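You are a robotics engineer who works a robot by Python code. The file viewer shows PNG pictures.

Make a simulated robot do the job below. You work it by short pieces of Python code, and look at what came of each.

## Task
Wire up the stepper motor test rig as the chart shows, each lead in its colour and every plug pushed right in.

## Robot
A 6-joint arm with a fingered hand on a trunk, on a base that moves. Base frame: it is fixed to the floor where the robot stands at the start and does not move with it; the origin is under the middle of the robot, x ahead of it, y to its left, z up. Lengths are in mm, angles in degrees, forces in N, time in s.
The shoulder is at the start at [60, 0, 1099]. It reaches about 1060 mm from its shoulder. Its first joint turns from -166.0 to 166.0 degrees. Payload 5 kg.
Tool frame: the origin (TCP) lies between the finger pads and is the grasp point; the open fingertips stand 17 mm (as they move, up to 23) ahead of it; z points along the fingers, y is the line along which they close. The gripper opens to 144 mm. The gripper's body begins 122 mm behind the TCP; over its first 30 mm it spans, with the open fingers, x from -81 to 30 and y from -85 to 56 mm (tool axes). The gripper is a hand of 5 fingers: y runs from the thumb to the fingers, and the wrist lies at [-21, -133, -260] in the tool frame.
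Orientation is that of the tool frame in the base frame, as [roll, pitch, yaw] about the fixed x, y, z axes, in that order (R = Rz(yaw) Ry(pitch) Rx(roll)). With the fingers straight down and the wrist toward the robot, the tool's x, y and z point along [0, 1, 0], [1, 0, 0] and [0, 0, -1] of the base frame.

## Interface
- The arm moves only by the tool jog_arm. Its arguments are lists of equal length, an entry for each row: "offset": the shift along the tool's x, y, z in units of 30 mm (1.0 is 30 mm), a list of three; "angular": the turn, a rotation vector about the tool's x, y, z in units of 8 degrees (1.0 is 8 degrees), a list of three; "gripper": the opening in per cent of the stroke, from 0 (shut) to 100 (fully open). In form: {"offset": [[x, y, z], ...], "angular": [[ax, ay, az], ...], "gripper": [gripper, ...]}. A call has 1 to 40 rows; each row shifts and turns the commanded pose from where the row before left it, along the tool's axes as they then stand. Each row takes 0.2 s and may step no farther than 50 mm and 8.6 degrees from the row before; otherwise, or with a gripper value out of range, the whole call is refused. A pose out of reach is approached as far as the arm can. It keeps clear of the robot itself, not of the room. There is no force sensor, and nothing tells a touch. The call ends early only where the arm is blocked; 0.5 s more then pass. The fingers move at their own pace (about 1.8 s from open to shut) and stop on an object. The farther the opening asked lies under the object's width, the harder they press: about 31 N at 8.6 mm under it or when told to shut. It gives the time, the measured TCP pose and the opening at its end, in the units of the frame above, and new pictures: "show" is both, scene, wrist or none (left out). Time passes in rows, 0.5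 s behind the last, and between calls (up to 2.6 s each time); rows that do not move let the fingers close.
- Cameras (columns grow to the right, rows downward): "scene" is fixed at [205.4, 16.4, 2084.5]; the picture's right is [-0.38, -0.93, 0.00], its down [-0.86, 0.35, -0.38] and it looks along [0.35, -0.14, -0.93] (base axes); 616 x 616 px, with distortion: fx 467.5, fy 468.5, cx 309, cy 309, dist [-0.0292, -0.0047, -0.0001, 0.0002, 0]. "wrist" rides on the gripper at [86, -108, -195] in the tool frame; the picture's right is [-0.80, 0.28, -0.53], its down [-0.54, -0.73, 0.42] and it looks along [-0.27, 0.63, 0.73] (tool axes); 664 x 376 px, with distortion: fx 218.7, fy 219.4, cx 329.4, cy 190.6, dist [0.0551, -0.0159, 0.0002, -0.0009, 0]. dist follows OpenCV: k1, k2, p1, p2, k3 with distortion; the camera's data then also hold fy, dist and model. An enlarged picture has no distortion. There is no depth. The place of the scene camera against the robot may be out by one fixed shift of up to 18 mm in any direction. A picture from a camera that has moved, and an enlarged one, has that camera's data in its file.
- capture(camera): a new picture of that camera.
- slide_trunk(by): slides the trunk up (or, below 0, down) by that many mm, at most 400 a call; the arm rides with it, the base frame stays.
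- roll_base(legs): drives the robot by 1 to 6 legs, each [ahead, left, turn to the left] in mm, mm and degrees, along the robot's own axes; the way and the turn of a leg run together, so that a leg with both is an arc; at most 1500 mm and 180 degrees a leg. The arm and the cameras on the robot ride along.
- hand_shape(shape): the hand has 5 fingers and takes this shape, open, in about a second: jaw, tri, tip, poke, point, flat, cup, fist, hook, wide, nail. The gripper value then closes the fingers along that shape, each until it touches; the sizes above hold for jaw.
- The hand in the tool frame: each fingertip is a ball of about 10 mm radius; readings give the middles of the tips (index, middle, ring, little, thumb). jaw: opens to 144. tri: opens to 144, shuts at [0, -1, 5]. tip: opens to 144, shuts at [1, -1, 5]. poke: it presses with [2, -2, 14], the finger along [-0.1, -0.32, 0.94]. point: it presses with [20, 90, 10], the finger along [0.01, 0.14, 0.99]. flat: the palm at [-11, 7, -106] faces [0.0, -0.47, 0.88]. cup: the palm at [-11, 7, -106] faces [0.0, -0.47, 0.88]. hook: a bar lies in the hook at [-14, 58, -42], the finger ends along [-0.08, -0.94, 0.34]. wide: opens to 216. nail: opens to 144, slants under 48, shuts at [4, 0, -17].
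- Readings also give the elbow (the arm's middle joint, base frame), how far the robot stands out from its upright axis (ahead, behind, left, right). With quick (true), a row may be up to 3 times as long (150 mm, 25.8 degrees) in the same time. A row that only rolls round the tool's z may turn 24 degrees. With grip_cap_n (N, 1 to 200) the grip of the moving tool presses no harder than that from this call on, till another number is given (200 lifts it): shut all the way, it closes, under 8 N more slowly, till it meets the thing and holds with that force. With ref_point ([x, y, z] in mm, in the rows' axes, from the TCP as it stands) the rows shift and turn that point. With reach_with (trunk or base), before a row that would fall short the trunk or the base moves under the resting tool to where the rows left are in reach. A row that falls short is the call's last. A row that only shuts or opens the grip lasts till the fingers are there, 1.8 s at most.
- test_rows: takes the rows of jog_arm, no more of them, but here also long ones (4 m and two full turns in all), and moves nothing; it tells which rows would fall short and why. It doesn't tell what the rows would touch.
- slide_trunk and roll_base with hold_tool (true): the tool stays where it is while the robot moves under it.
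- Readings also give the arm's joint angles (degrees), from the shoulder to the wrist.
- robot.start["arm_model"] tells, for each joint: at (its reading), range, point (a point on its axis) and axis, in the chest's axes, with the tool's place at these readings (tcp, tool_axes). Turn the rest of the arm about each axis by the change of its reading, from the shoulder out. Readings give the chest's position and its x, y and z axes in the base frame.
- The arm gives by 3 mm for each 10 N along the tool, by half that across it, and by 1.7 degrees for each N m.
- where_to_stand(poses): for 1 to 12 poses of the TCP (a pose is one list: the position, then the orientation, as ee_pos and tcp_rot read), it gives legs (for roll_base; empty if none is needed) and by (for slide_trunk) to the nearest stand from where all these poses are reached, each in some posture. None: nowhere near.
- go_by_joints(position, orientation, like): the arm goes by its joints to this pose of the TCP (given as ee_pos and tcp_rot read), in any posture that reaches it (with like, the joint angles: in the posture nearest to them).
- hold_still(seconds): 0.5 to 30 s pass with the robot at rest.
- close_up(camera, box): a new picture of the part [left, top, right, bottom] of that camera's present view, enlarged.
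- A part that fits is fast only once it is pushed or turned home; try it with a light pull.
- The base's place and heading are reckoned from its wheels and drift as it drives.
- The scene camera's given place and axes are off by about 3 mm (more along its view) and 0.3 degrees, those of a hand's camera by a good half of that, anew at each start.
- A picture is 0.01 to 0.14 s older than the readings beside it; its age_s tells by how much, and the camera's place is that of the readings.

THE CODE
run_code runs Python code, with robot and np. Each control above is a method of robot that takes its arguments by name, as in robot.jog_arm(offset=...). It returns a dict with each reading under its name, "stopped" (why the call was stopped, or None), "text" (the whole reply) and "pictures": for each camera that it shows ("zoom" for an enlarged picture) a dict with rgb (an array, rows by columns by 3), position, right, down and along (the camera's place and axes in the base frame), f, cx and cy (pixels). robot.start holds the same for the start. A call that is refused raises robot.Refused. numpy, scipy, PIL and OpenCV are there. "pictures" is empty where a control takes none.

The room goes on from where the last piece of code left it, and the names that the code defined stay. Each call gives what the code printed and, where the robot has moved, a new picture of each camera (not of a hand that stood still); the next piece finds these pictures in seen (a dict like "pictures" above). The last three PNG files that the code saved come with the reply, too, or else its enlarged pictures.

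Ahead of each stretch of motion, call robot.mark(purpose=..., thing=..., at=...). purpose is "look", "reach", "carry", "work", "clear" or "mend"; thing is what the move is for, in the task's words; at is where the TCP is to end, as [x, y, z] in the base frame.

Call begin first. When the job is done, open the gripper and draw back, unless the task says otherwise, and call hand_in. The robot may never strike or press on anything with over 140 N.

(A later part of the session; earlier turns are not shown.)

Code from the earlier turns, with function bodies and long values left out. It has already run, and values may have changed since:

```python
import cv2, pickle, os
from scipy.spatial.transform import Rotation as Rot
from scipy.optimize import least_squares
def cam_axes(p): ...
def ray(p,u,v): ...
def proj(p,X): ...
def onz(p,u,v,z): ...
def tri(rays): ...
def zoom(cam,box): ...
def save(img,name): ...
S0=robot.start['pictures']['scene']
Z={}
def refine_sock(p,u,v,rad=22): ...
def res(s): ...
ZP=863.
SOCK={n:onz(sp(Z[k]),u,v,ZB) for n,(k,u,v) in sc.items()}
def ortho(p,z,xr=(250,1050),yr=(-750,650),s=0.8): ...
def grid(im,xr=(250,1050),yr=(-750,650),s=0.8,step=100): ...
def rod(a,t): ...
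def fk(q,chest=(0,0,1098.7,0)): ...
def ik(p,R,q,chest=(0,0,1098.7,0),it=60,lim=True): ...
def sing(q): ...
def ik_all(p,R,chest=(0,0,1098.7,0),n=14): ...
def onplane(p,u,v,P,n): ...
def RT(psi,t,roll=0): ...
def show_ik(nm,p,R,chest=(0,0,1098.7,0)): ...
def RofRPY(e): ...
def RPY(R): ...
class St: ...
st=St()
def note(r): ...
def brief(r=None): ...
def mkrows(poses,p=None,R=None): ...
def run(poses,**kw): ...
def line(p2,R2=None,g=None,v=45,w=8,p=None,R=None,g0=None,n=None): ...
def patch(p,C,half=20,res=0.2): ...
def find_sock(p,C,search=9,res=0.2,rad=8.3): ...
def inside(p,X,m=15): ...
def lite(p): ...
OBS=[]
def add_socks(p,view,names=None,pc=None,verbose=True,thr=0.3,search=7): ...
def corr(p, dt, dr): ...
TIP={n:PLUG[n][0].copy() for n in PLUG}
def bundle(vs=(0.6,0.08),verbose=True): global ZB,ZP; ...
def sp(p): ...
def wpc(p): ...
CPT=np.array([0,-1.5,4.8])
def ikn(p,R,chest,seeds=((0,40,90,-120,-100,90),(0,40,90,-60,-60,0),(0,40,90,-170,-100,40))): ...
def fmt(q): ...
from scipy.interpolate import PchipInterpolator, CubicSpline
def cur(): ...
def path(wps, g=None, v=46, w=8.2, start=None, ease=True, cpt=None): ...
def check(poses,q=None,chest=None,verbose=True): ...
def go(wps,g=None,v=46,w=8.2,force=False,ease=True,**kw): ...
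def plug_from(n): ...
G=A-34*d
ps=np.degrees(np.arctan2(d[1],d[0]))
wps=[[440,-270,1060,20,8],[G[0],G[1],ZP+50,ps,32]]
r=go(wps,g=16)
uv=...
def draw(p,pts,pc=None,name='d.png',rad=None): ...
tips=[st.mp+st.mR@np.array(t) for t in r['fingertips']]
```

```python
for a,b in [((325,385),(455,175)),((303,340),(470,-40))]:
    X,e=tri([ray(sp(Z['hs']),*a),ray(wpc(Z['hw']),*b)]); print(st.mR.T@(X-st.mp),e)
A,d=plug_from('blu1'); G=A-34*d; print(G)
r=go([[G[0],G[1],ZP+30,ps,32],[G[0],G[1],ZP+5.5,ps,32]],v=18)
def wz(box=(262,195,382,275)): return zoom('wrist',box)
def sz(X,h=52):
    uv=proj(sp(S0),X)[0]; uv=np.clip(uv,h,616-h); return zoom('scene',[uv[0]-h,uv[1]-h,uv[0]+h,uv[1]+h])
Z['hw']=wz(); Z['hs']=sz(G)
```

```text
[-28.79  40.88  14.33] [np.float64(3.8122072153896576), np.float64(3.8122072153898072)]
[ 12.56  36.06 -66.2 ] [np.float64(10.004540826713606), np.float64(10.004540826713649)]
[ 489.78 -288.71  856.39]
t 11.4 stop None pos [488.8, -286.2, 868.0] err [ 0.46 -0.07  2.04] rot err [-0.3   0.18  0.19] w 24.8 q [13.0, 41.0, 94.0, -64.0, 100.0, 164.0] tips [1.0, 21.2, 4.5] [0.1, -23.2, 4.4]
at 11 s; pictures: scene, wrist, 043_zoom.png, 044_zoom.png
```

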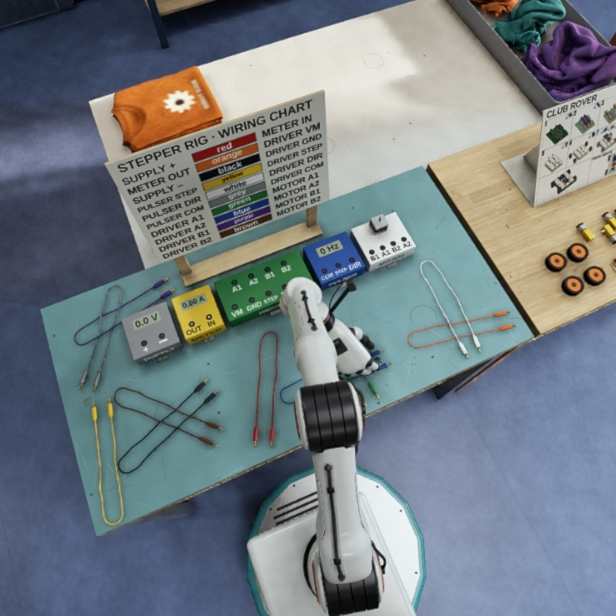

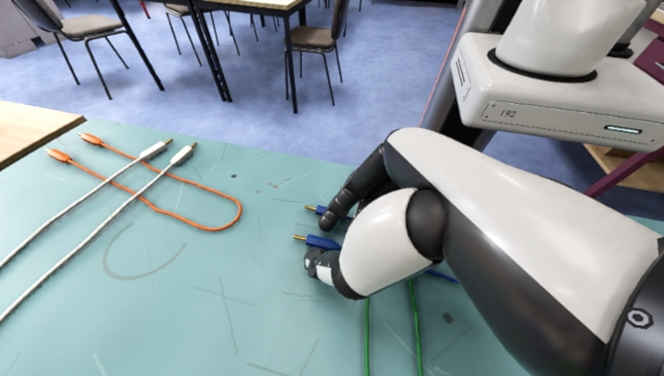

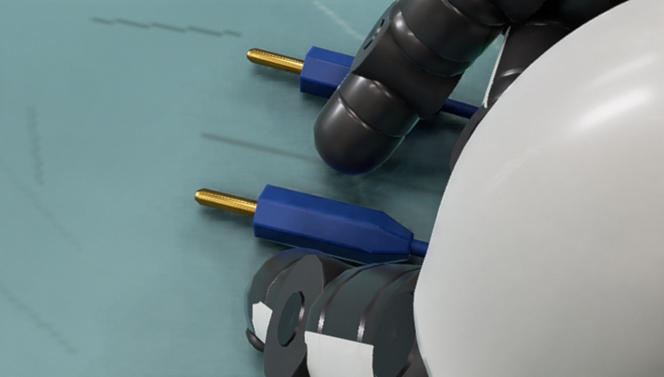

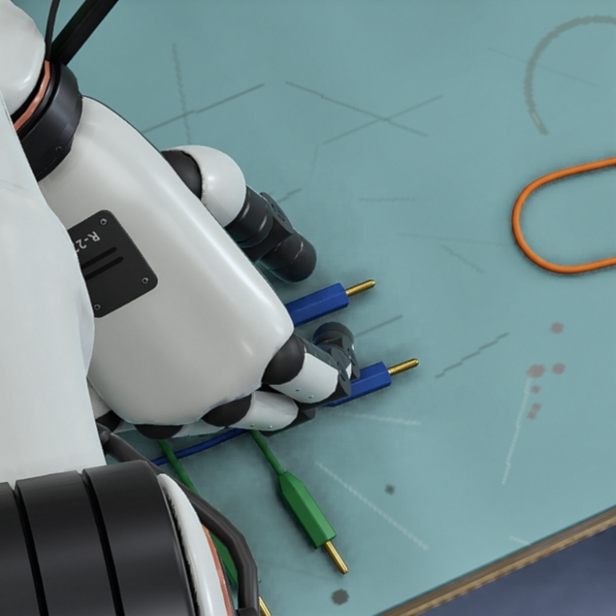

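```python
X,e=tri([ray(sp(Z['hs']),375,283),ray(wpc(Z['hw']),195,195)]); print(X,e,TIP['blu1'])
X,e=tri([ray(sp(Z['hs']),418,362),ray(wpc(Z['hw']),247,54)]); print(X,e,TIP['blu2'])
tips=[st.mp+st.mR@np.array(t) for t in r['fingertips']]; print(np.array(tips))
X,e=tri([ray(sp(Z['hs']),334,343),ray(wpc(Z['hw']),352,137)]); print('index ball',X,e,st.mR.T@(X-st.mp))
p2=robot.capture(camera='wrist'); print(p2['text'], p2['pictures']['wrist']['position'], Z['hw']['position'])
print(r['text'])
Z['hw2']=zoom('wrist',[295,195,375,255])
```

```text
[ 488.86 -323.47  855.14] [np.float64(0.5590727136512791), np.float64(0.5590727136514266)] [ 489.02 -322.7   856.39]
[ 446.84 -325.14  856.01] [np.float64(0.6475987946054512), np.float64(0.6475987946054074)] [ 446.76 -324.74  856.39]
[[ 467.53 -289.    864.79]
 [ 495.01 -240.6   918.23]
 [ 500.05 -214.7   915.74]
 [ 503.73 -196.4   914.29]
 [ 511.93 -289.12  864.27]]
index ball [ 468.1  -290.96  863.45] [np.float64(0.33859847390254805), np.float64(0.33859847390253994)] [ 1.93 20.58  6.67]
taken [ 599.7 -258.5 1078. ] [ 599.7 -258.5 1078. ]
time_s: 11.4
ee_pos: [488.8, -286.2, 868.0]
tcp_rot: [179.8, -32.3, -91.1]
gripper_width: 24.8
shape: tip
fingertips: [[1.0, 21.2, 4.5], [-11.8, -5.1, -66.9], [-35.1, -9.6, -78.7], [-51.4, -12.9, -87.3], [0.1, -23.2, 4.4]]
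joint angles: [13.2, 41.3, 0.0, 93.7, -63.8, 99.9, 164.1]
elbow: [314.6, -57.8, 1338.5]
joints allow a turn about the tool's z of: [10.0, -170.0]
trunk travel left (down, up): [-508.0, 82.0]
robot x, y, heading: [-0.4, -2.3, -0.1]
stands out: [691.0, 319.0, 319.0, 319.0]
chest position: [1.5, -0.8, 1098.3]
chest axes: [[1.0, 0.0001, -0.0011], [-0.0001, 1.0, -0.0001], [0.0011, 0.0001, 1.0]]
at 11 s; pictures: 047_zoom.png
```

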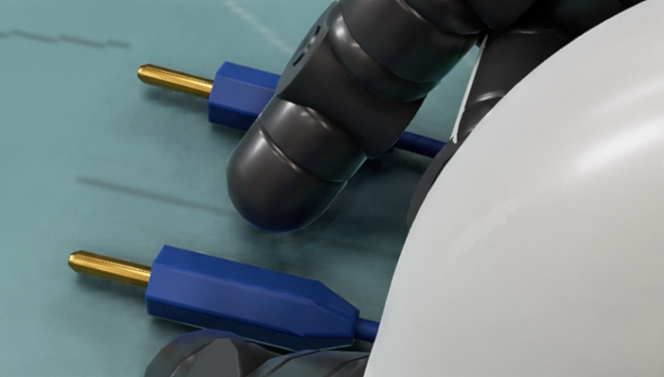

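```python
c=cur(); r=go([[c[0]-0.5,c[1],c[2]-3.5,ps,32]])
Z['hw']=wz(); Z['hs']=sz(G)
tips=[st.mp+st.mR@np.array(t) for t in r['fingertips']]; print(np.array(tips))
```

```text
t 12.1 stop None pos [490.1, -285.3, 867.7] err [2.26 0.83 5.24] rot err [-0.3  -0.16  0.1 ] w 24.9 q [13.0, 41.0, 94.0, -64.0, 99.0, 164.0] tips [1.0, 21.2, 4.5] [1.7, -22.0, 3.7]
[[ 468.84 -288.07  864.37]
 [ 496.08 -239.7   917.96]
 [ 501.18 -213.81  915.49]
 [ 504.89 -195.52  914.06]
 [ 512.02 -289.21  865.55]]
at 12 s; pictures: scene, wrist, 049_zoom.png, 050_zoom.png
```

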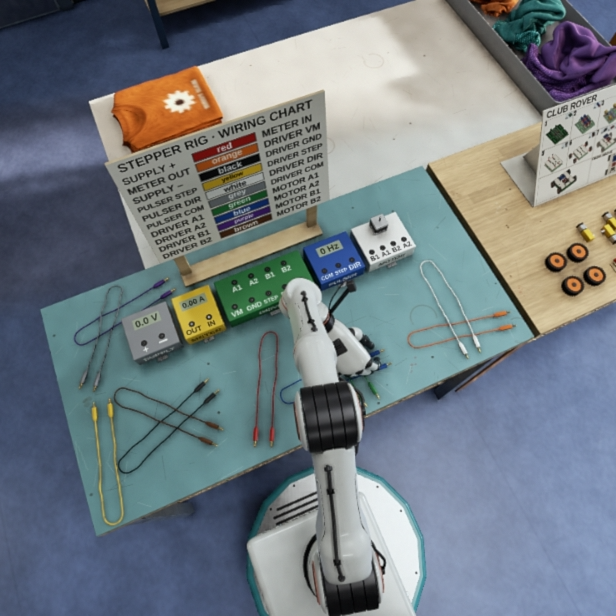

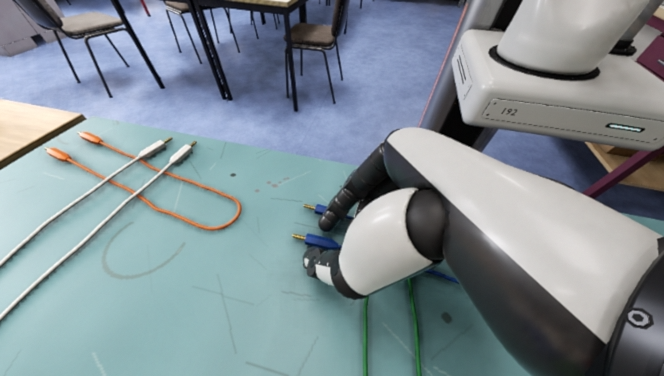

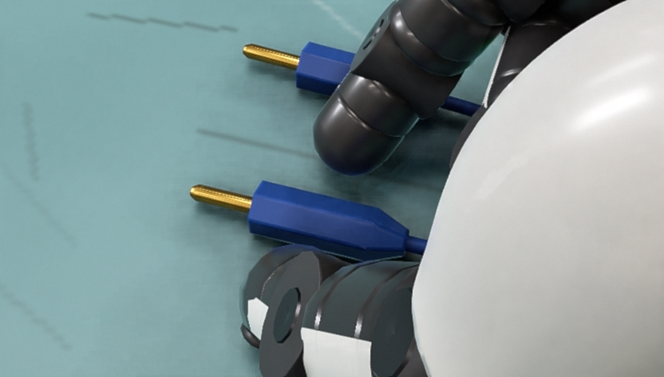

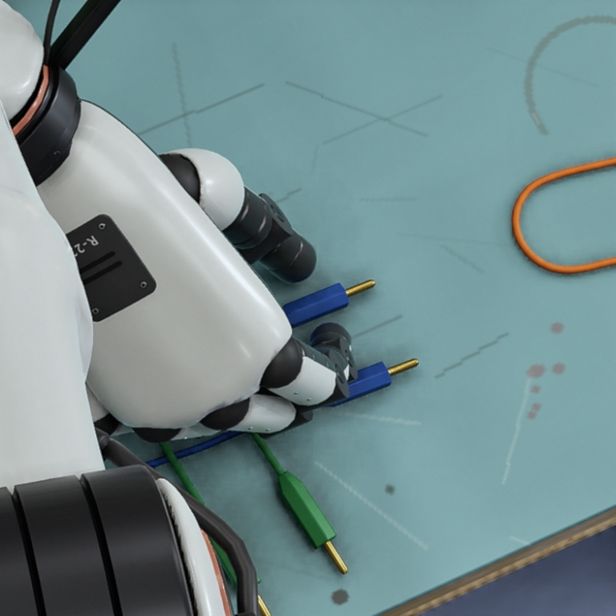

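```python
st.roll=0.
def cur(): return np.r_[st.p+st.R@CPT,st.psi,st.t,st.roll]
def path(wps,g=None,v=46,w=8.2,start=None,ease=True,cpt=None):
    cpt=CPT if cpt is None else cpt
    s0=cur() if start is None else np.array(start,float)
    if start is None: s0[:3]=st.p+st.R@cpt
    W=np.array([s0]+[list(a)+[0]*(6-len(a)) for a in wps],float)
    d=np.maximum(np.linalg.norm(np.diff(W[:,:3],axis=0),axis=1)/v,np.linalg.norm(np.diff(W[:,3:],axis=0),axis=1)/w)
    s=np.r_[0,np.cumsum(np.maximum(d,1e-3))]; F=PchipInterpolator(s,W)
    ss=np.linspace(0,s[-1],500); X=F(ss); Rs=np.array([RT(*a) for a in X[:,3:]]); P=X[:,:3]-Rs@cpt
    dr=np.degrees(Rot.from_matrix(Rs[1:]@Rs[:-1].transpose(0,2,1)).magnitude())
    c=np.r_[0,np.cumsum(np.maximum(np.linalg.norm(np.diff(P,axis=0),axis=1)/v,dr/w)+1e-9)]
    L=c[-1]
    if ease and L>2:
        n=int(np.ceil(L+1.0)); wt=np.ones(n); wt[0]=0.55; wt[-1]=0.45
    else:
        n=max(1,int(np.ceil(L-1e-5))); wt=np.ones(n)
    cc=np.cumsum(wt)/wt.sum()*L
    out=[]
    for k,ci in enumerate(cc):
        x=F(np.interp(ci,c,ss)) if k<n-1 else W[-1]
        R=RT(*x[3:]); out.append((x[:3]-R@cpt,R,st.g if g is None else g))
    return out,W[-1]
def go(wps,g=None,v=46,w=8.2,force=False,ease=True,cpt=None,pre=(),post=(),**kw):
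    poses,end=path(wps,g,v,w,ease=ease,cpt=cpt)
    ok,Q=check(poses,verbose=False)
    if not ok and not force:
        check(poses); raise RuntimeError('path not ok')
    poses=[(st.p,st.R,a) for a in pre]+poses+[(poses[-1][0],poses[-1][1],a) for a in post]
    r=run(poses,**kw); st.psi,st.t,st.roll=end[3:]; return r
c=cur(); r=go([[c[0]-0.3,c[1],c[2]+3.0,ps,32,4]],post=[0])
Z['hw']=wz(); Z['hs']=sz(G)
tips=[st.mp+st.mR@np.array(t) for t in r['fingertips']]; print(np.array(tips))
```

```text
t 14.1 stop None pos [487.2, -285.7, 868.0] err [-0.06  0.42  2.65] rot err [0.03 0.26 0.12] w 0.3 q [14.0, 38.0, 97.0, -61.0, 94.0, 168.0] tips [1.6, 10.6, 6.7] [0.0, -12.0, 4.1]
[[ 476.83 -290.38  862.48]
 [ 489.65 -238.48  921.81]
 [ 494.77 -212.96  919.54]
 [ 496.16 -193.48  918.74]
 [ 499.35 -288.14  865.31]]
at 14 s; pictures: scene, wrist, 053_zoom.png, 054_zoom.png
```

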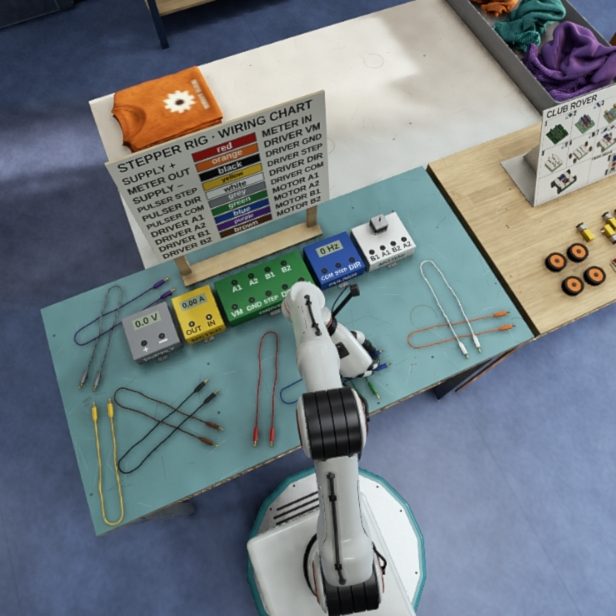

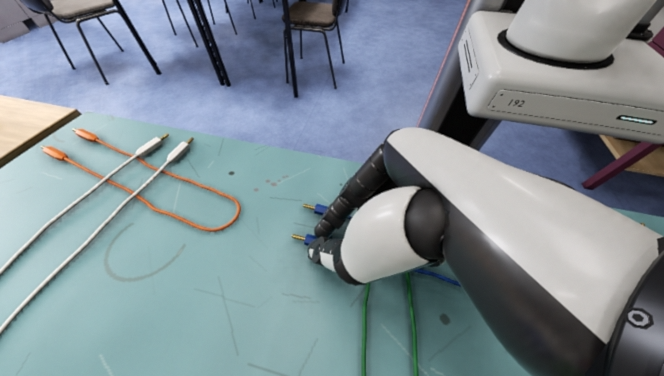

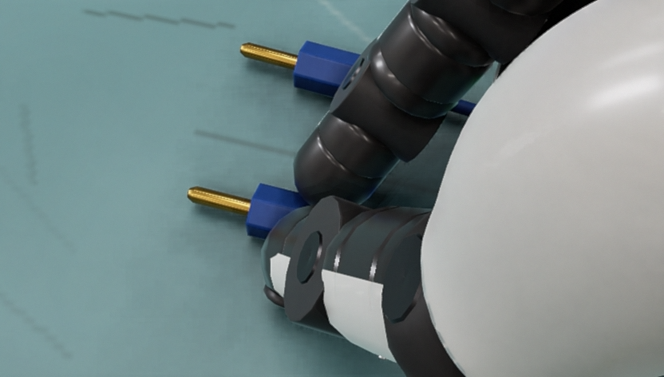

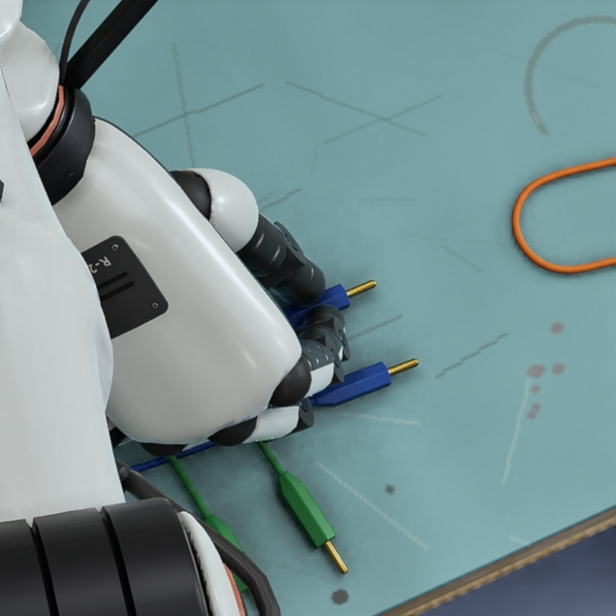

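```python
Z['hw2']=zoom('wrist',[285,215,355,275])
Z['tm']=zoom('wrist',[200,150,300,210])
print(r['fingertips'])
```

```text
[[1.6, 10.6, 6.7], [-11.7, -4.9, -70.5], [-34.8, -9.3, -81.9], [-51.8, -10.2, -91.5], [0.0, -12.0, 4.1]]
at 14 s; pictures: 056_zoom.png, 057_zoom.png
```

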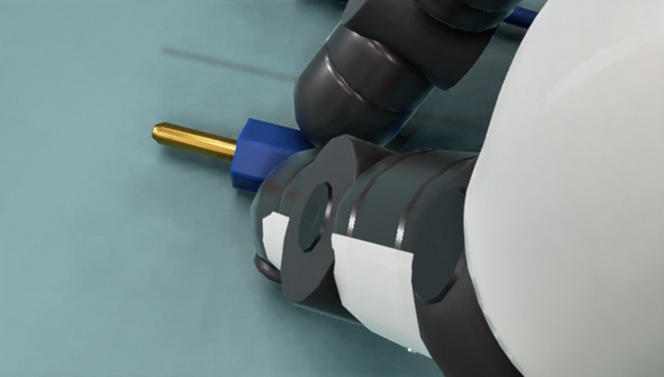

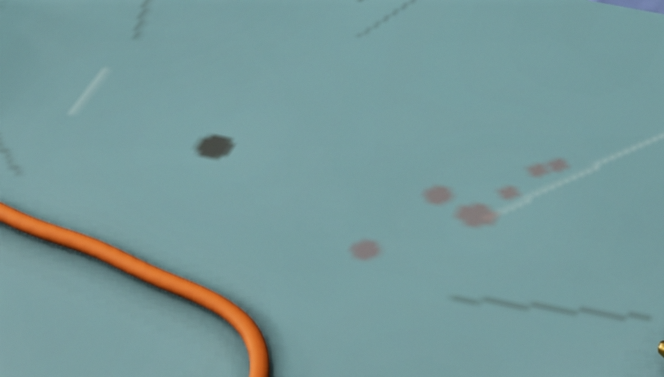

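```python
for a,b in [((557,328),(365,249)),((558,369),(438,195)),((536,372),(476,215)),((535,390),(509,192))]:
    print(tri([ray(sp(Z['hs']),*a),ray(wpc(Z['tm']),*b)]))
print('pin',tri([ray(sp(Z['hs']),376,283),ray(wpc(Z['hw2']),152,132)]))
X,e=tri([ray(sp(Z['hs']),328,326),ray(wpc(Z['hw2']),342,98)]); print('index ball',X,e,st.mR.T@(X-st.mp))
for z in (850,852,854):
    X=onz(wpc(Z['hw2']),265,275,z); print('nail',X,st.mR.T@(X-st.mp))
print(Z['hw2']['f'])
tips=[st.mp+st.mR@np.array(t) for t in r['fingertips']]
draw(Z['hw2'],[tips[0],tips[4]],wpc(Z['hw2']),'d2.png',[10]*5)
im=Z['hs']['rgb'][230:470,200:440]; save(cv2.resize(im,None,fx=3,fy=3,interpolation=cv2.INTER_CUBIC),'d1.png')
```

```text
(array([ 437.99, -393.41,  852.29]), [np.float64(0.8612912282057874), np.float64(0.8612912282056646)])
(array([ 420.28, -385.  ,  852.07]), [np.float64(0.9524469205673134), np.float64(0.9524469205672886)])
(array([ 422.89, -375.05,  851.73]), [np.float64(0.9605816219811025), np.float64(0.9605816219809875)])
(array([ 415.33, -370.61,  852.11]), [np.float64(0.9649022112524567), np.float64(0.9649022112522366)])
pin (array([ 488.46, -323.77,  856.2 ]), [np.float64(0.7066455377831495), np.float64(0.7066455377831122)])
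index ball [ 476.43 -292.19  863.5 ] [np.float64(0.6429174197214198), np.float64(0.642917419721463)] [ 3.69 10.89  6.78]
nail [ 505.42 -298.08  850.  ] [  0.01 -17.28  22.6 ]
nail [ 506.06 -297.74  852.  ] [  0.74 -18.04  20.75]
nail [ 506.7  -297.41  854.  ] [  1.48 -18.8   18.91]
1391.5
at 14 s; pictures: d2.png, d1.png
```

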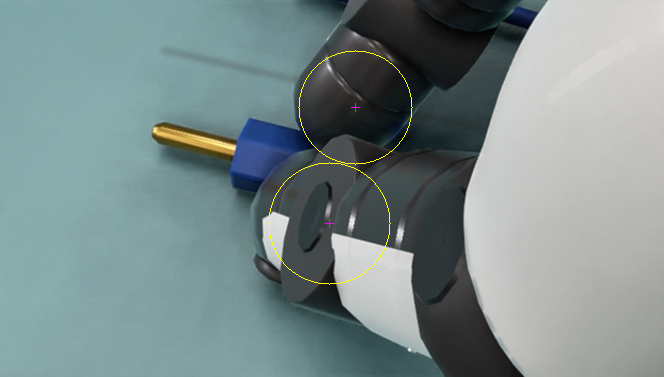

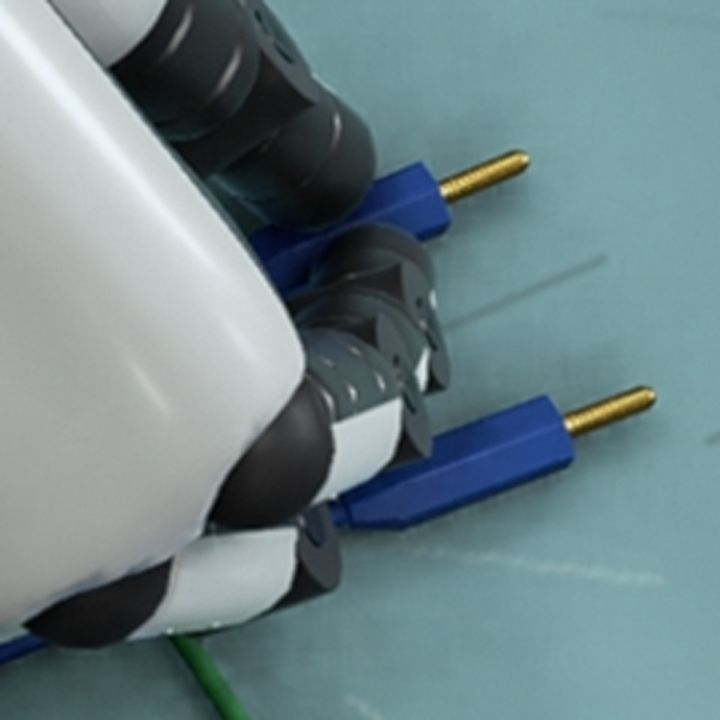

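```python
def tool_plane(pc,u,v,ax,val):
    o,d=ray(pc,u,v); o=st.mR.T@(o-st.mp); d=st.mR.T@d; return o+d*(val-o[ax])/d[ax]
for x in (0,-3,-6): print('MF PIP hub',tool_plane(sp(Z['hs']),306,409,0,x))
for x in (15,20): print('FF MCP',tool_plane(sp(Z['hs']),291,386,0,x))
for x in (-8,): print('MF MCP',tool_plane(sp(Z['hs']),236,432,0,x))
for x in (-30,): print('RF MCP',tool_plane(sp(Z['hs']),165,447,0,x))
Z['kn']=zoom('wrist',[300,120,460,260])
```

```text
MF PIP hub [  0.    49.49 -57.95]
MF PIP hub [ -3.    48.37 -49.43]
MF PIP hub [ -6.    47.25 -40.91]
FF MCP [  15.     44.53 -106.48]
FF MCP [  20.     46.53 -120.6 ]
MF MCP [  -8.     54.94 -126.83]
RF MCP [ -30.     51.49 -151.3 ]
at 14 s; pictures: 058_zoom.png
```

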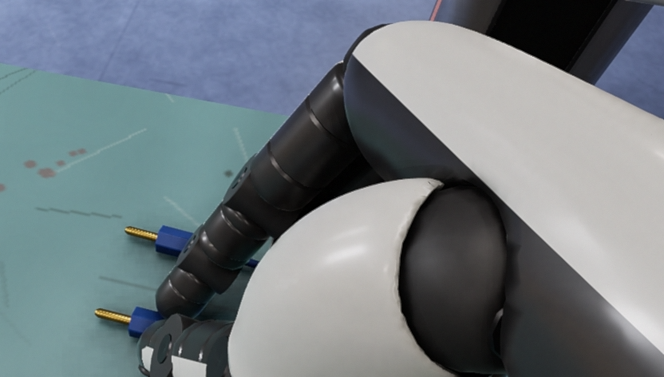

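```python
robot.mark(purpose='mend',thing='blue lead, first plug',at=[489,-286,893])
c=cur(); r=go([[c[0],c[1],c[2]+28,ps,32,0]],v=12)
Z['hw']=wz(); Z['hs']=sz(G)
```

```text
t 15.4 stop None pos [487.4, -284.3, 894.6] err [-0.14  1.83  1.14] rot err [0.3  0.08 0.24] w 0.2 q [13.0, 38.0, 94.0, -65.0, 103.0, 161.0] tips [2.4, 5.8, 5.0] [-0.4, -9.6, 4.6]
at 15 s; pictures: scene, wrist, 060_zoom.png, 061_zoom.png
```

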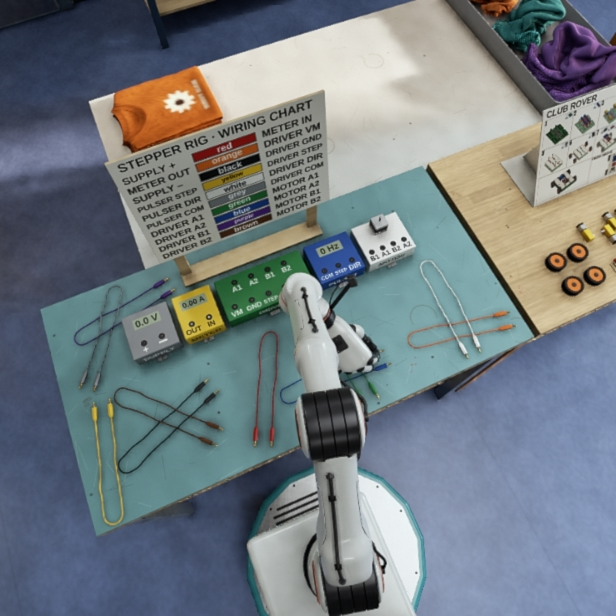

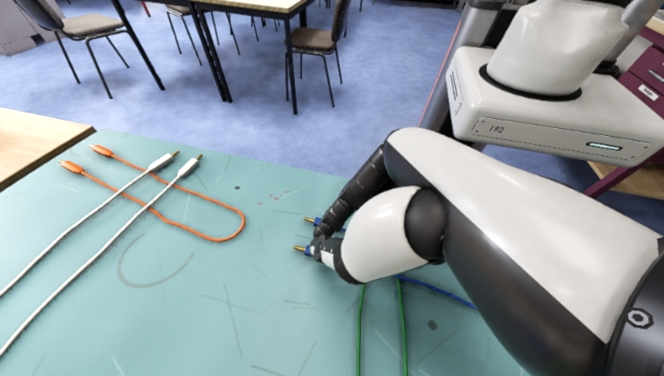

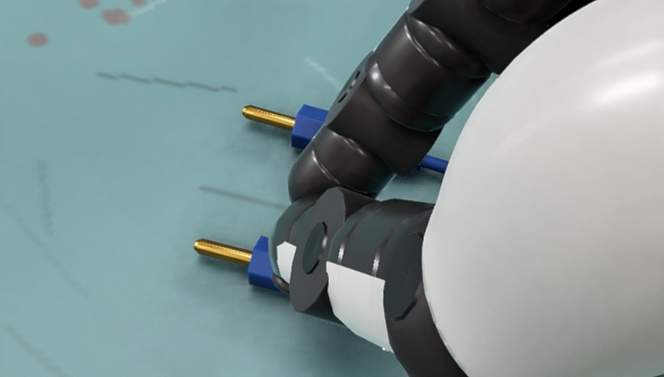

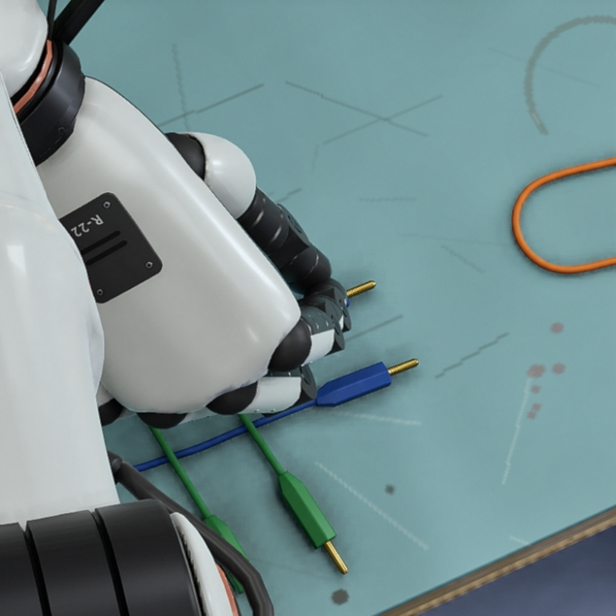

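```python
r=robot.hand_shape(shape='nail'); note(r); st.g=100
r=run([(st.p,st.R,15.5)])
print(r['fingertips'])
Z['hw']=wz((280,185,400,285)); Z['hs']=sz(G)
tips=[st.mp+st.mR@np.array(t) for t in r['fingertips']]; print(np.array(tips))
```

```text
t 19.5 stop None pos [487.3, -284.2, 894.5] err [-0.24  1.93  1.04] rot err [0.2  0.08 0.24] w 22.5 q [13.0, 38.0, 94.0, -65.0, 103.0, 161.0] tips [3.9, 21.3, -16.5] [2.9, -23.2, -17.8]
[[3.9, 21.3, -16.5], [-12.3, -4.8, -67.7], [-34.4, -9.7, -79.7], [-51.8, -11.7, -88.2], [2.9, -23.2, -17.8]]
[[ 466.14 -278.39  910.61]
 [ 493.1  -238.18  945.55]
 [ 498.5  -213.18  944.09]
 [ 500.89 -193.95  942.15]
 [ 510.66 -277.75  911.12]]
at 19 s; pictures: scene, wrist, 065_zoom.png, 066_zoom.png
```

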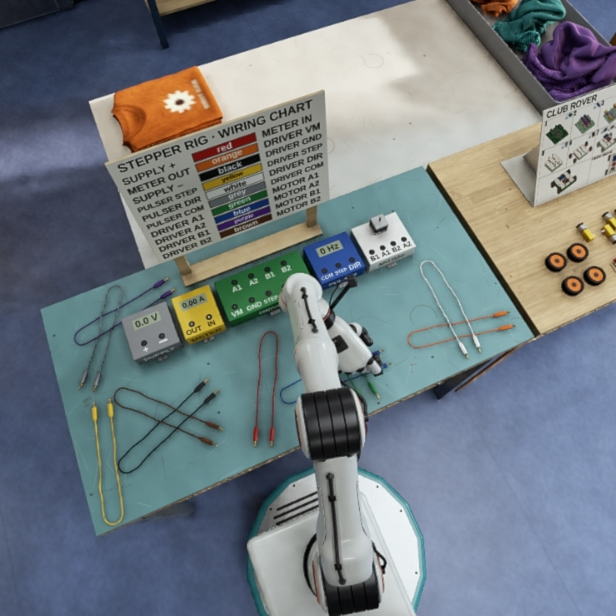

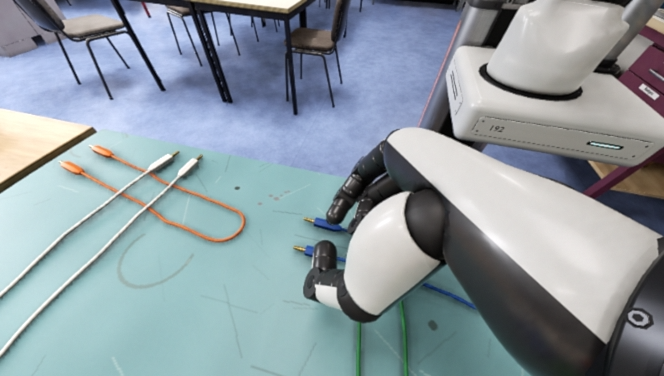

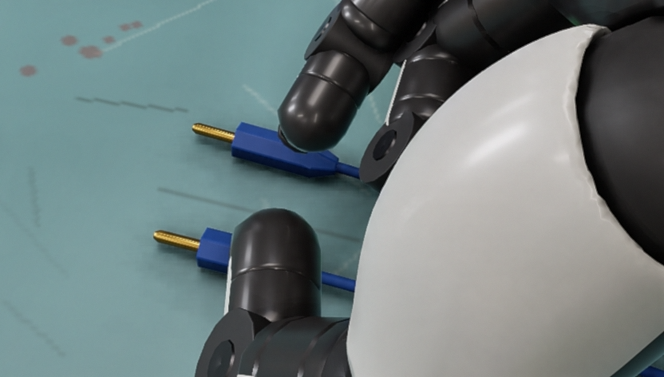

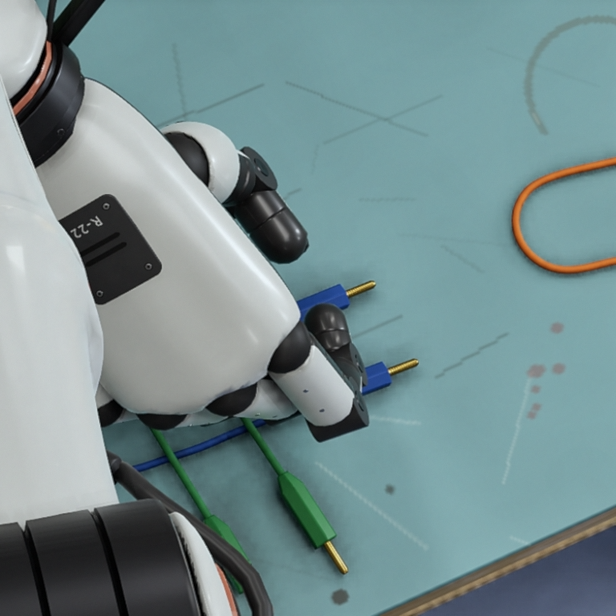

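```python
pw=wpc(Z['hw']); pS=sp(Z['hs'])
for x in (-2,-4): print('MF DIP hub',tool_plane(pw,385,145,0,x))
for x in (13,15): print('FF DIP hub',tool_plane(pw,325,28,0,x))
for x in (4,7): print('FF nail',tool_plane(pw,292,147,0,x))
for x in (11,14): print('TH IP hub',tool_plane(pw,222,358,0,x))
for nm,a,b in [('FF ball',(326,324),(312,115)),('TH ball',(287,242),(276,252)),('TH IP hub',(257,168),(222,358))]:
    X,e=tri([ray(pS,*a),ray(pw,*b)]); print(nm,st.mR.T@(X-st.mp),e)
Z['n1']=zoom('wrist',[305,190,375,250]); Z['n2']=zoom('wrist',[285,230,375,320])
```

```text
MF DIP hub [ -2.     5.38 -43.8 ]
MF DIP hub [ -4.     7.91 -40.42]
FF DIP hub [ 13.    47.78 -19.02]
FF DIP hub [ 15.    43.58 -23.76]
FF nail [ 4.   16.3  -4.14]
FF nail [  7.    11.83 -11.02]
TH IP hub [ 11.   -50.91 -21.84]
TH IP hub [ 14.   -53.14 -28.66]
FF ball [  6.04  20.32 -17.14] [np.float64(1.0082423290843852), np.float64(1.0082423290843046)]
TH ball [  4.64 -20.91 -17.74] [np.float64(0.101207620630332), np.float64(0.10120762063050102)]
TH IP hub [ 12.27 -53.65 -29.84] [np.float64(2.0980373553225005), np.float64(2.0980373553224863)]
at 19 s; pictures: 068_zoom.png, 069_zoom.png
```

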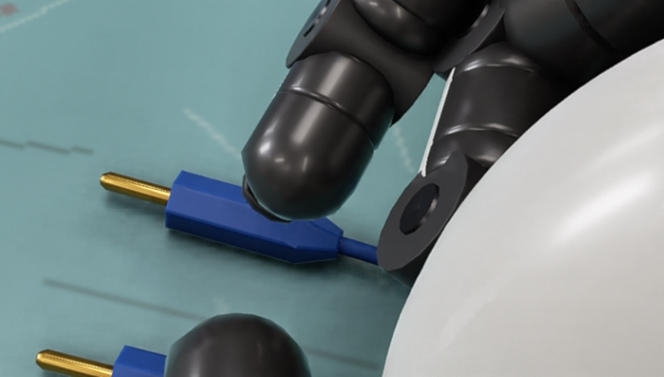

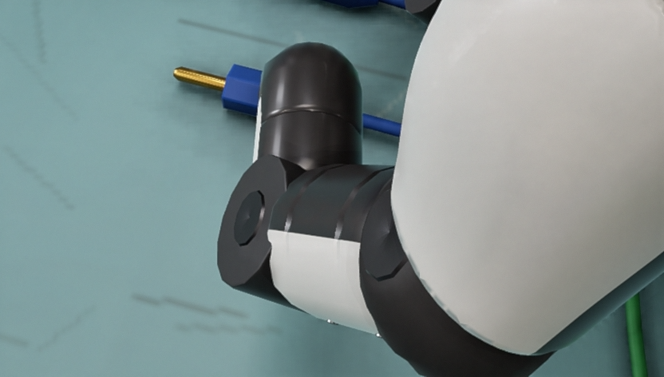

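```python
CPT=np.array([4,-0.7,-17.3]); ZT=852.
robot.mark(purpose='reach',thing='blue lead, first plug',at=[489,-294,848])
A=np.array([488.6,-323.4,ZP]); G=A-36*d
r=go([[G[0],G[1],ZT+32,ps,32,-4],[G[0],G[1],ZT+12.5,ps,32,-5]],v=12,g=14)
Z['hw']=wz((280,185,400,285)); Z['hs']=sz(G)
tips=[st.mp+st.mR@np.array(t) for t in r['fingertips']]; print(np.array(tips))
```

```text
t 20.9 stop None pos [489.4, -292.5, 847.6] err [ 2.3   0.63 -0.23] rot err [ 0.06  0.18 -0.14] w 21.6 q [14.0, 47.0, 89.0, -67.0, 105.0, 160.0] tips [3.9, 21.3, -16.5] [3.4, -22.6, -18.2]
[[ 469.79 -286.56  865.52]
 [ 500.01 -246.51  897.9 ]
 [ 505.42 -221.54  895.95]
 [ 507.74 -202.33  893.78]
 [ 513.64 -286.4   862.73]]
at 21 s; pictures: scene, wrist, 071_zoom.png, 072_zoom.png
```

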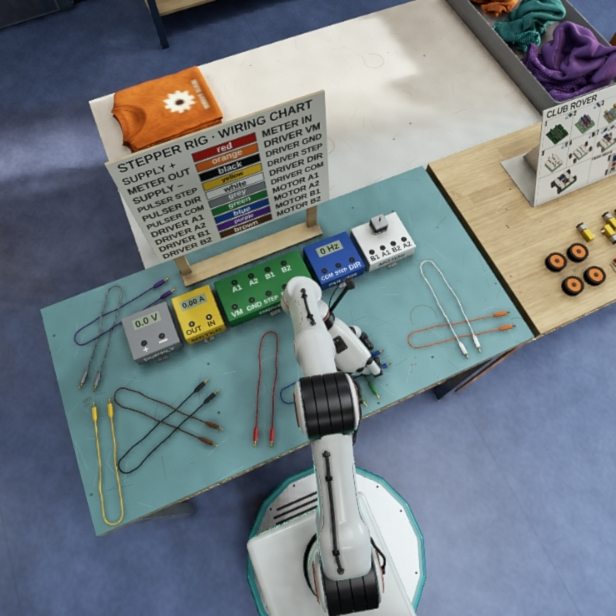

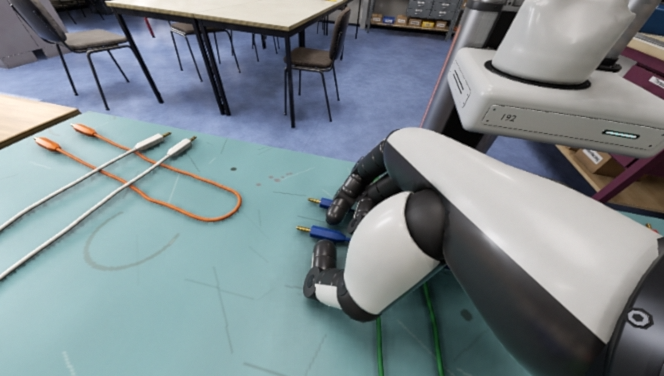

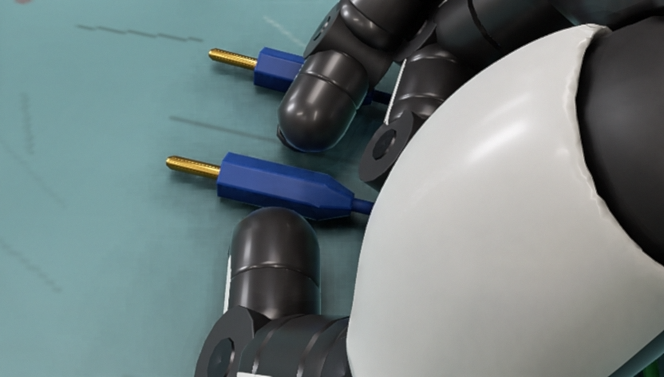

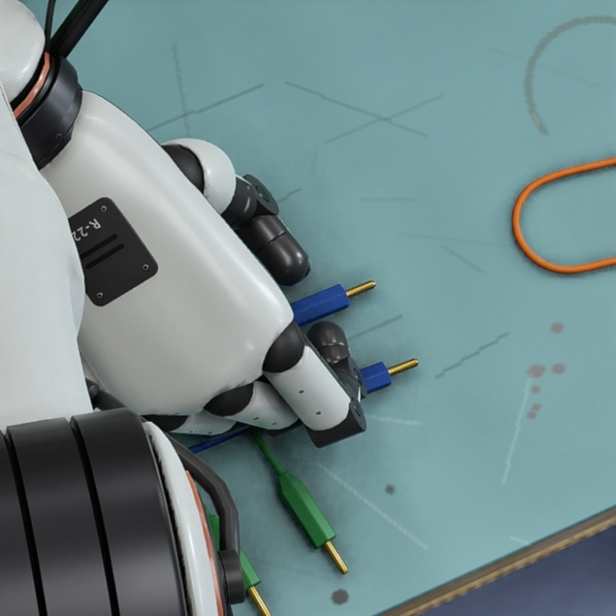

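```python
c=cur()
r=go([[c[0]-1.5,c[1],c[2]-2,ps,32,-5]],post=[0],grip_cap_n=12)
Z['hw']=wz((280,185,400,285)); Z['hs']=sz(G)
tips=[st.mp+st.mR@np.array(t) for t in r['fingertips']]; print(np.array(tips))
```

```text
t 23.2 stop None pos [487.7, -291.2, 849.0] err [2.1  1.93 3.17] rot err [ 0.06  0.18 -0.04] w 1.8 q [14.0, 47.0, 89.0, -66.0, 105.0, 160.0] tips [4.5, 10.6, -15.1] [3.0, -14.6, -16.4]
[[ 478.62 -286.8   865.09]
 [ 499.11 -241.8   905.85]
 [ 504.42 -216.41  902.11]
 [ 505.1  -198.66  900.32]
 [ 503.79 -285.47  863.12]]
at 23 s; pictures: scene, wrist, 075_zoom.png, 076_zoom.png
```

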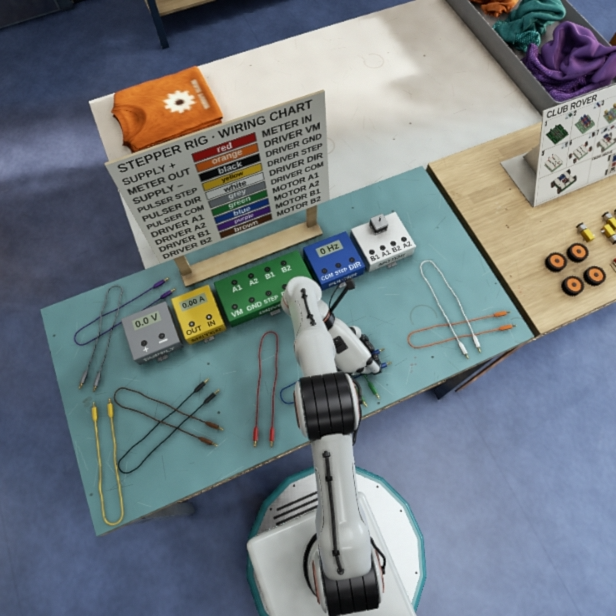

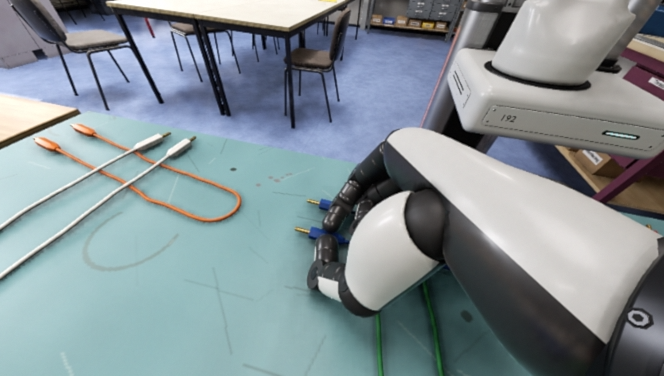

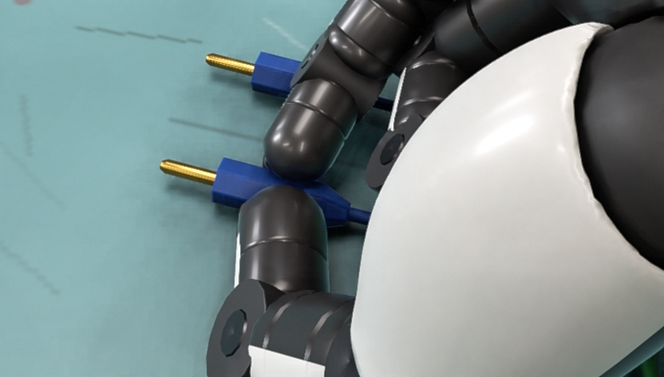

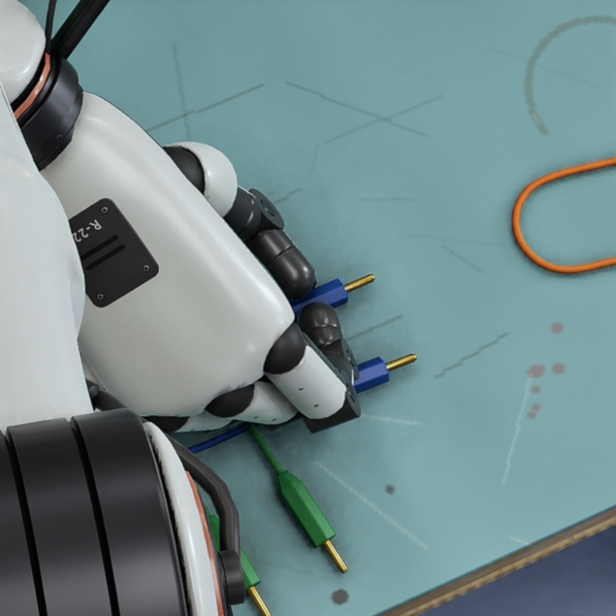

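```python
robot.mark(purpose='carry',thing='blue lead, first plug, to DRIVER A2',at=[815,-58,920])
c=cur()
r=go([[c[0],c[1],c[2]+40,ps,32,-5]],v=8)
Z['hw']=wz((280,185,400,285)); Z['hs']=sz(G)
tips=[st.mp+st.mR@np.array(t) for t in r['fingertips']]; print(np.array(tips))
```

```text
t 25.0 stop None pos [484.7, -292.6, 886.0] err [-0.9   0.53  0.17] rot err [ 0.17 -0.07  0.02] w 1.9 q [14.0, 42.0, 90.0, -68.0, 108.0, 156.0] tips [4.5, 10.6, -15.1] [3.8, -15.3, -18.5]
[[ 475.55 -288.24  902.06]
 [ 495.15 -239.43  948.33]
 [ 497.42 -213.48  944.16]
 [ 500.73 -195.27  941.5 ]
 [ 501.62 -286.47  902.34]]
at 25 s; pictures: scene, wrist, 079_zoom.png, 080_zoom.png
```

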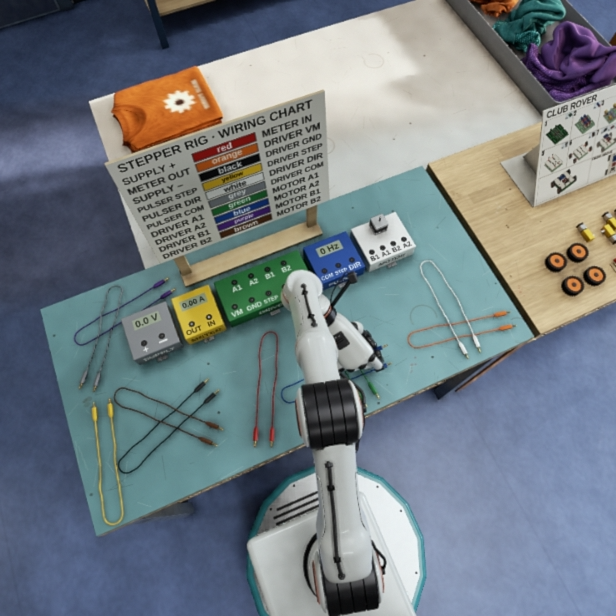

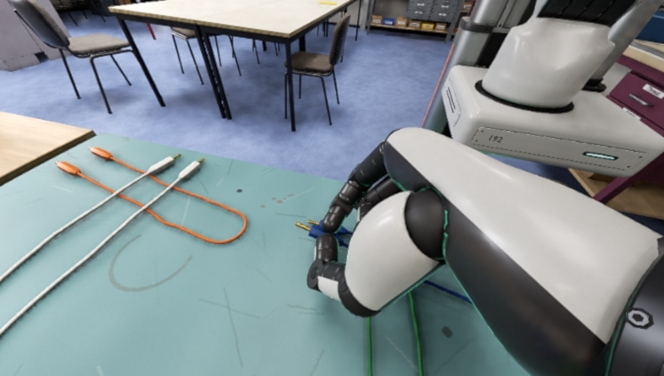

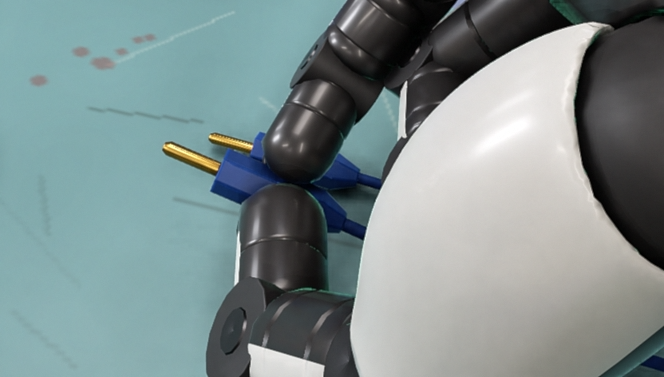

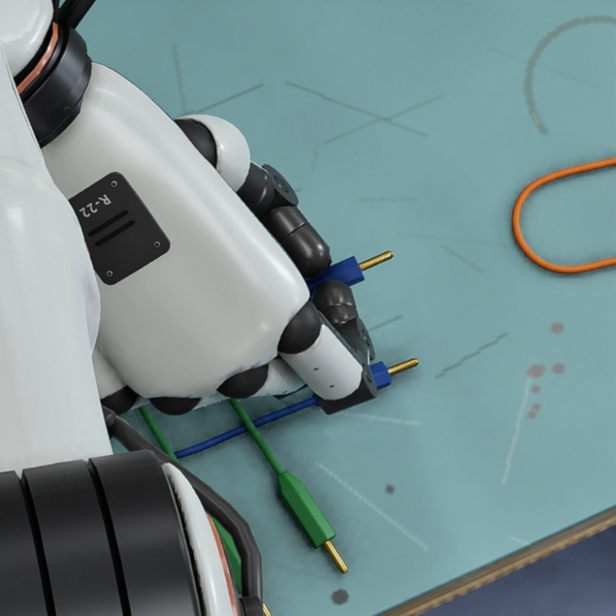

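```python
def tool_cam(pc):
    q=dict(pc); q['position']=st.mR.T@(np.array(pc['position'])-st.mp)
    for k in ('right','down','along'): q[k]=st.mR.T@np.array(pc[k])
    return q
def fit_plug(obs,x0=None,prior=None):
    # obs: (camera in tool frame, s along the plug from the pin tip, u, v, sigma px)
    def dirv(a,b): a,b=np.radians([a,b]); return np.array([np.cos(a)*np.cos(b),np.sin(b),np.sin(a)*np.cos(b)])
    def f(x):
        d=dirv(x[3],x[4]); o=[(proj(c,x[:3]-s*d)[0]-[u,v])/sg for c,s,u,v,sg in obs]
        if prior: o.append(prior(x,d))
        return np.concatenate(o)
    s=least_squares(f,[30,0,5,25,0] if x0 is None else x0); x=s.x; d=dirv(x[3],x[4])
    sd=np.sqrt(np.diag(np.linalg.pinv(s.jac.T@s.jac)))
    k=(x[:3]-CPT)@d
    print('tip',x[:3],'a %.1f b %.1f'%(x[3],x[4]),'sd',sd,'cost %.1f'%s.cost,'grip at s=%.1f'%k,'axis pt',x[:3]-k*d)
    return x[:3],d
cw=tool_cam(wpc(Z['hw'])); cs=tool_cam(sp(Z['hs']))
T,D=fit_plug([(cw,0,163,147,1),(cw,16,220,169,1.5),(cw,52,342,224,2),(cs,0,393,254,1.5),(cs,16,359,267,1.5)])
print(st.mR@D, st.mp+st.mR@T)
Z['n1']=zoom('wrist',[290,205,360,255])
```

```text
tip [36.77 -1.97  0.86] a 18.6 b 1.2 sd [0.29 0.42 0.81 3.14 1.65] cost 8.5 grip at s=36.8 axis pt [  1.88  -2.72 -10.86]
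[-0.02 -0.97  0.23] [ 487.52 -324.37  904.42]
at 25 s; pictures: 082_zoom.png
```

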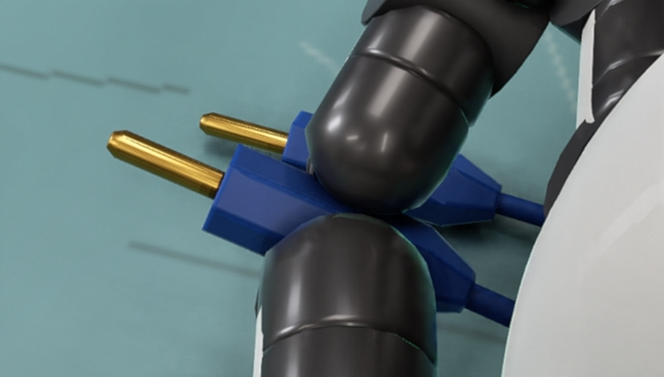

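```python
r=run([(st.p,st.R,0),(st.p,st.R,0)],grip_cap_n=30)
Z['hw']=wz((280,185,400,285)); Z['hs']=sz(G)
```

```text
t 25.8 stop None pos [484.7, -292.4, 886.0] err [-0.9   0.73  0.17] rot err [ 0.16  0.01 -0.03] w 1.3 q [14.0, 42.0, 90.0, -68.0, 108.0, 156.0] tips [4.5, 10.6, -15.1] [3.2, -14.4, -17.9]
at 26 s; pictures: scene, wrist, 084_zoom.png, 085_zoom.png
```

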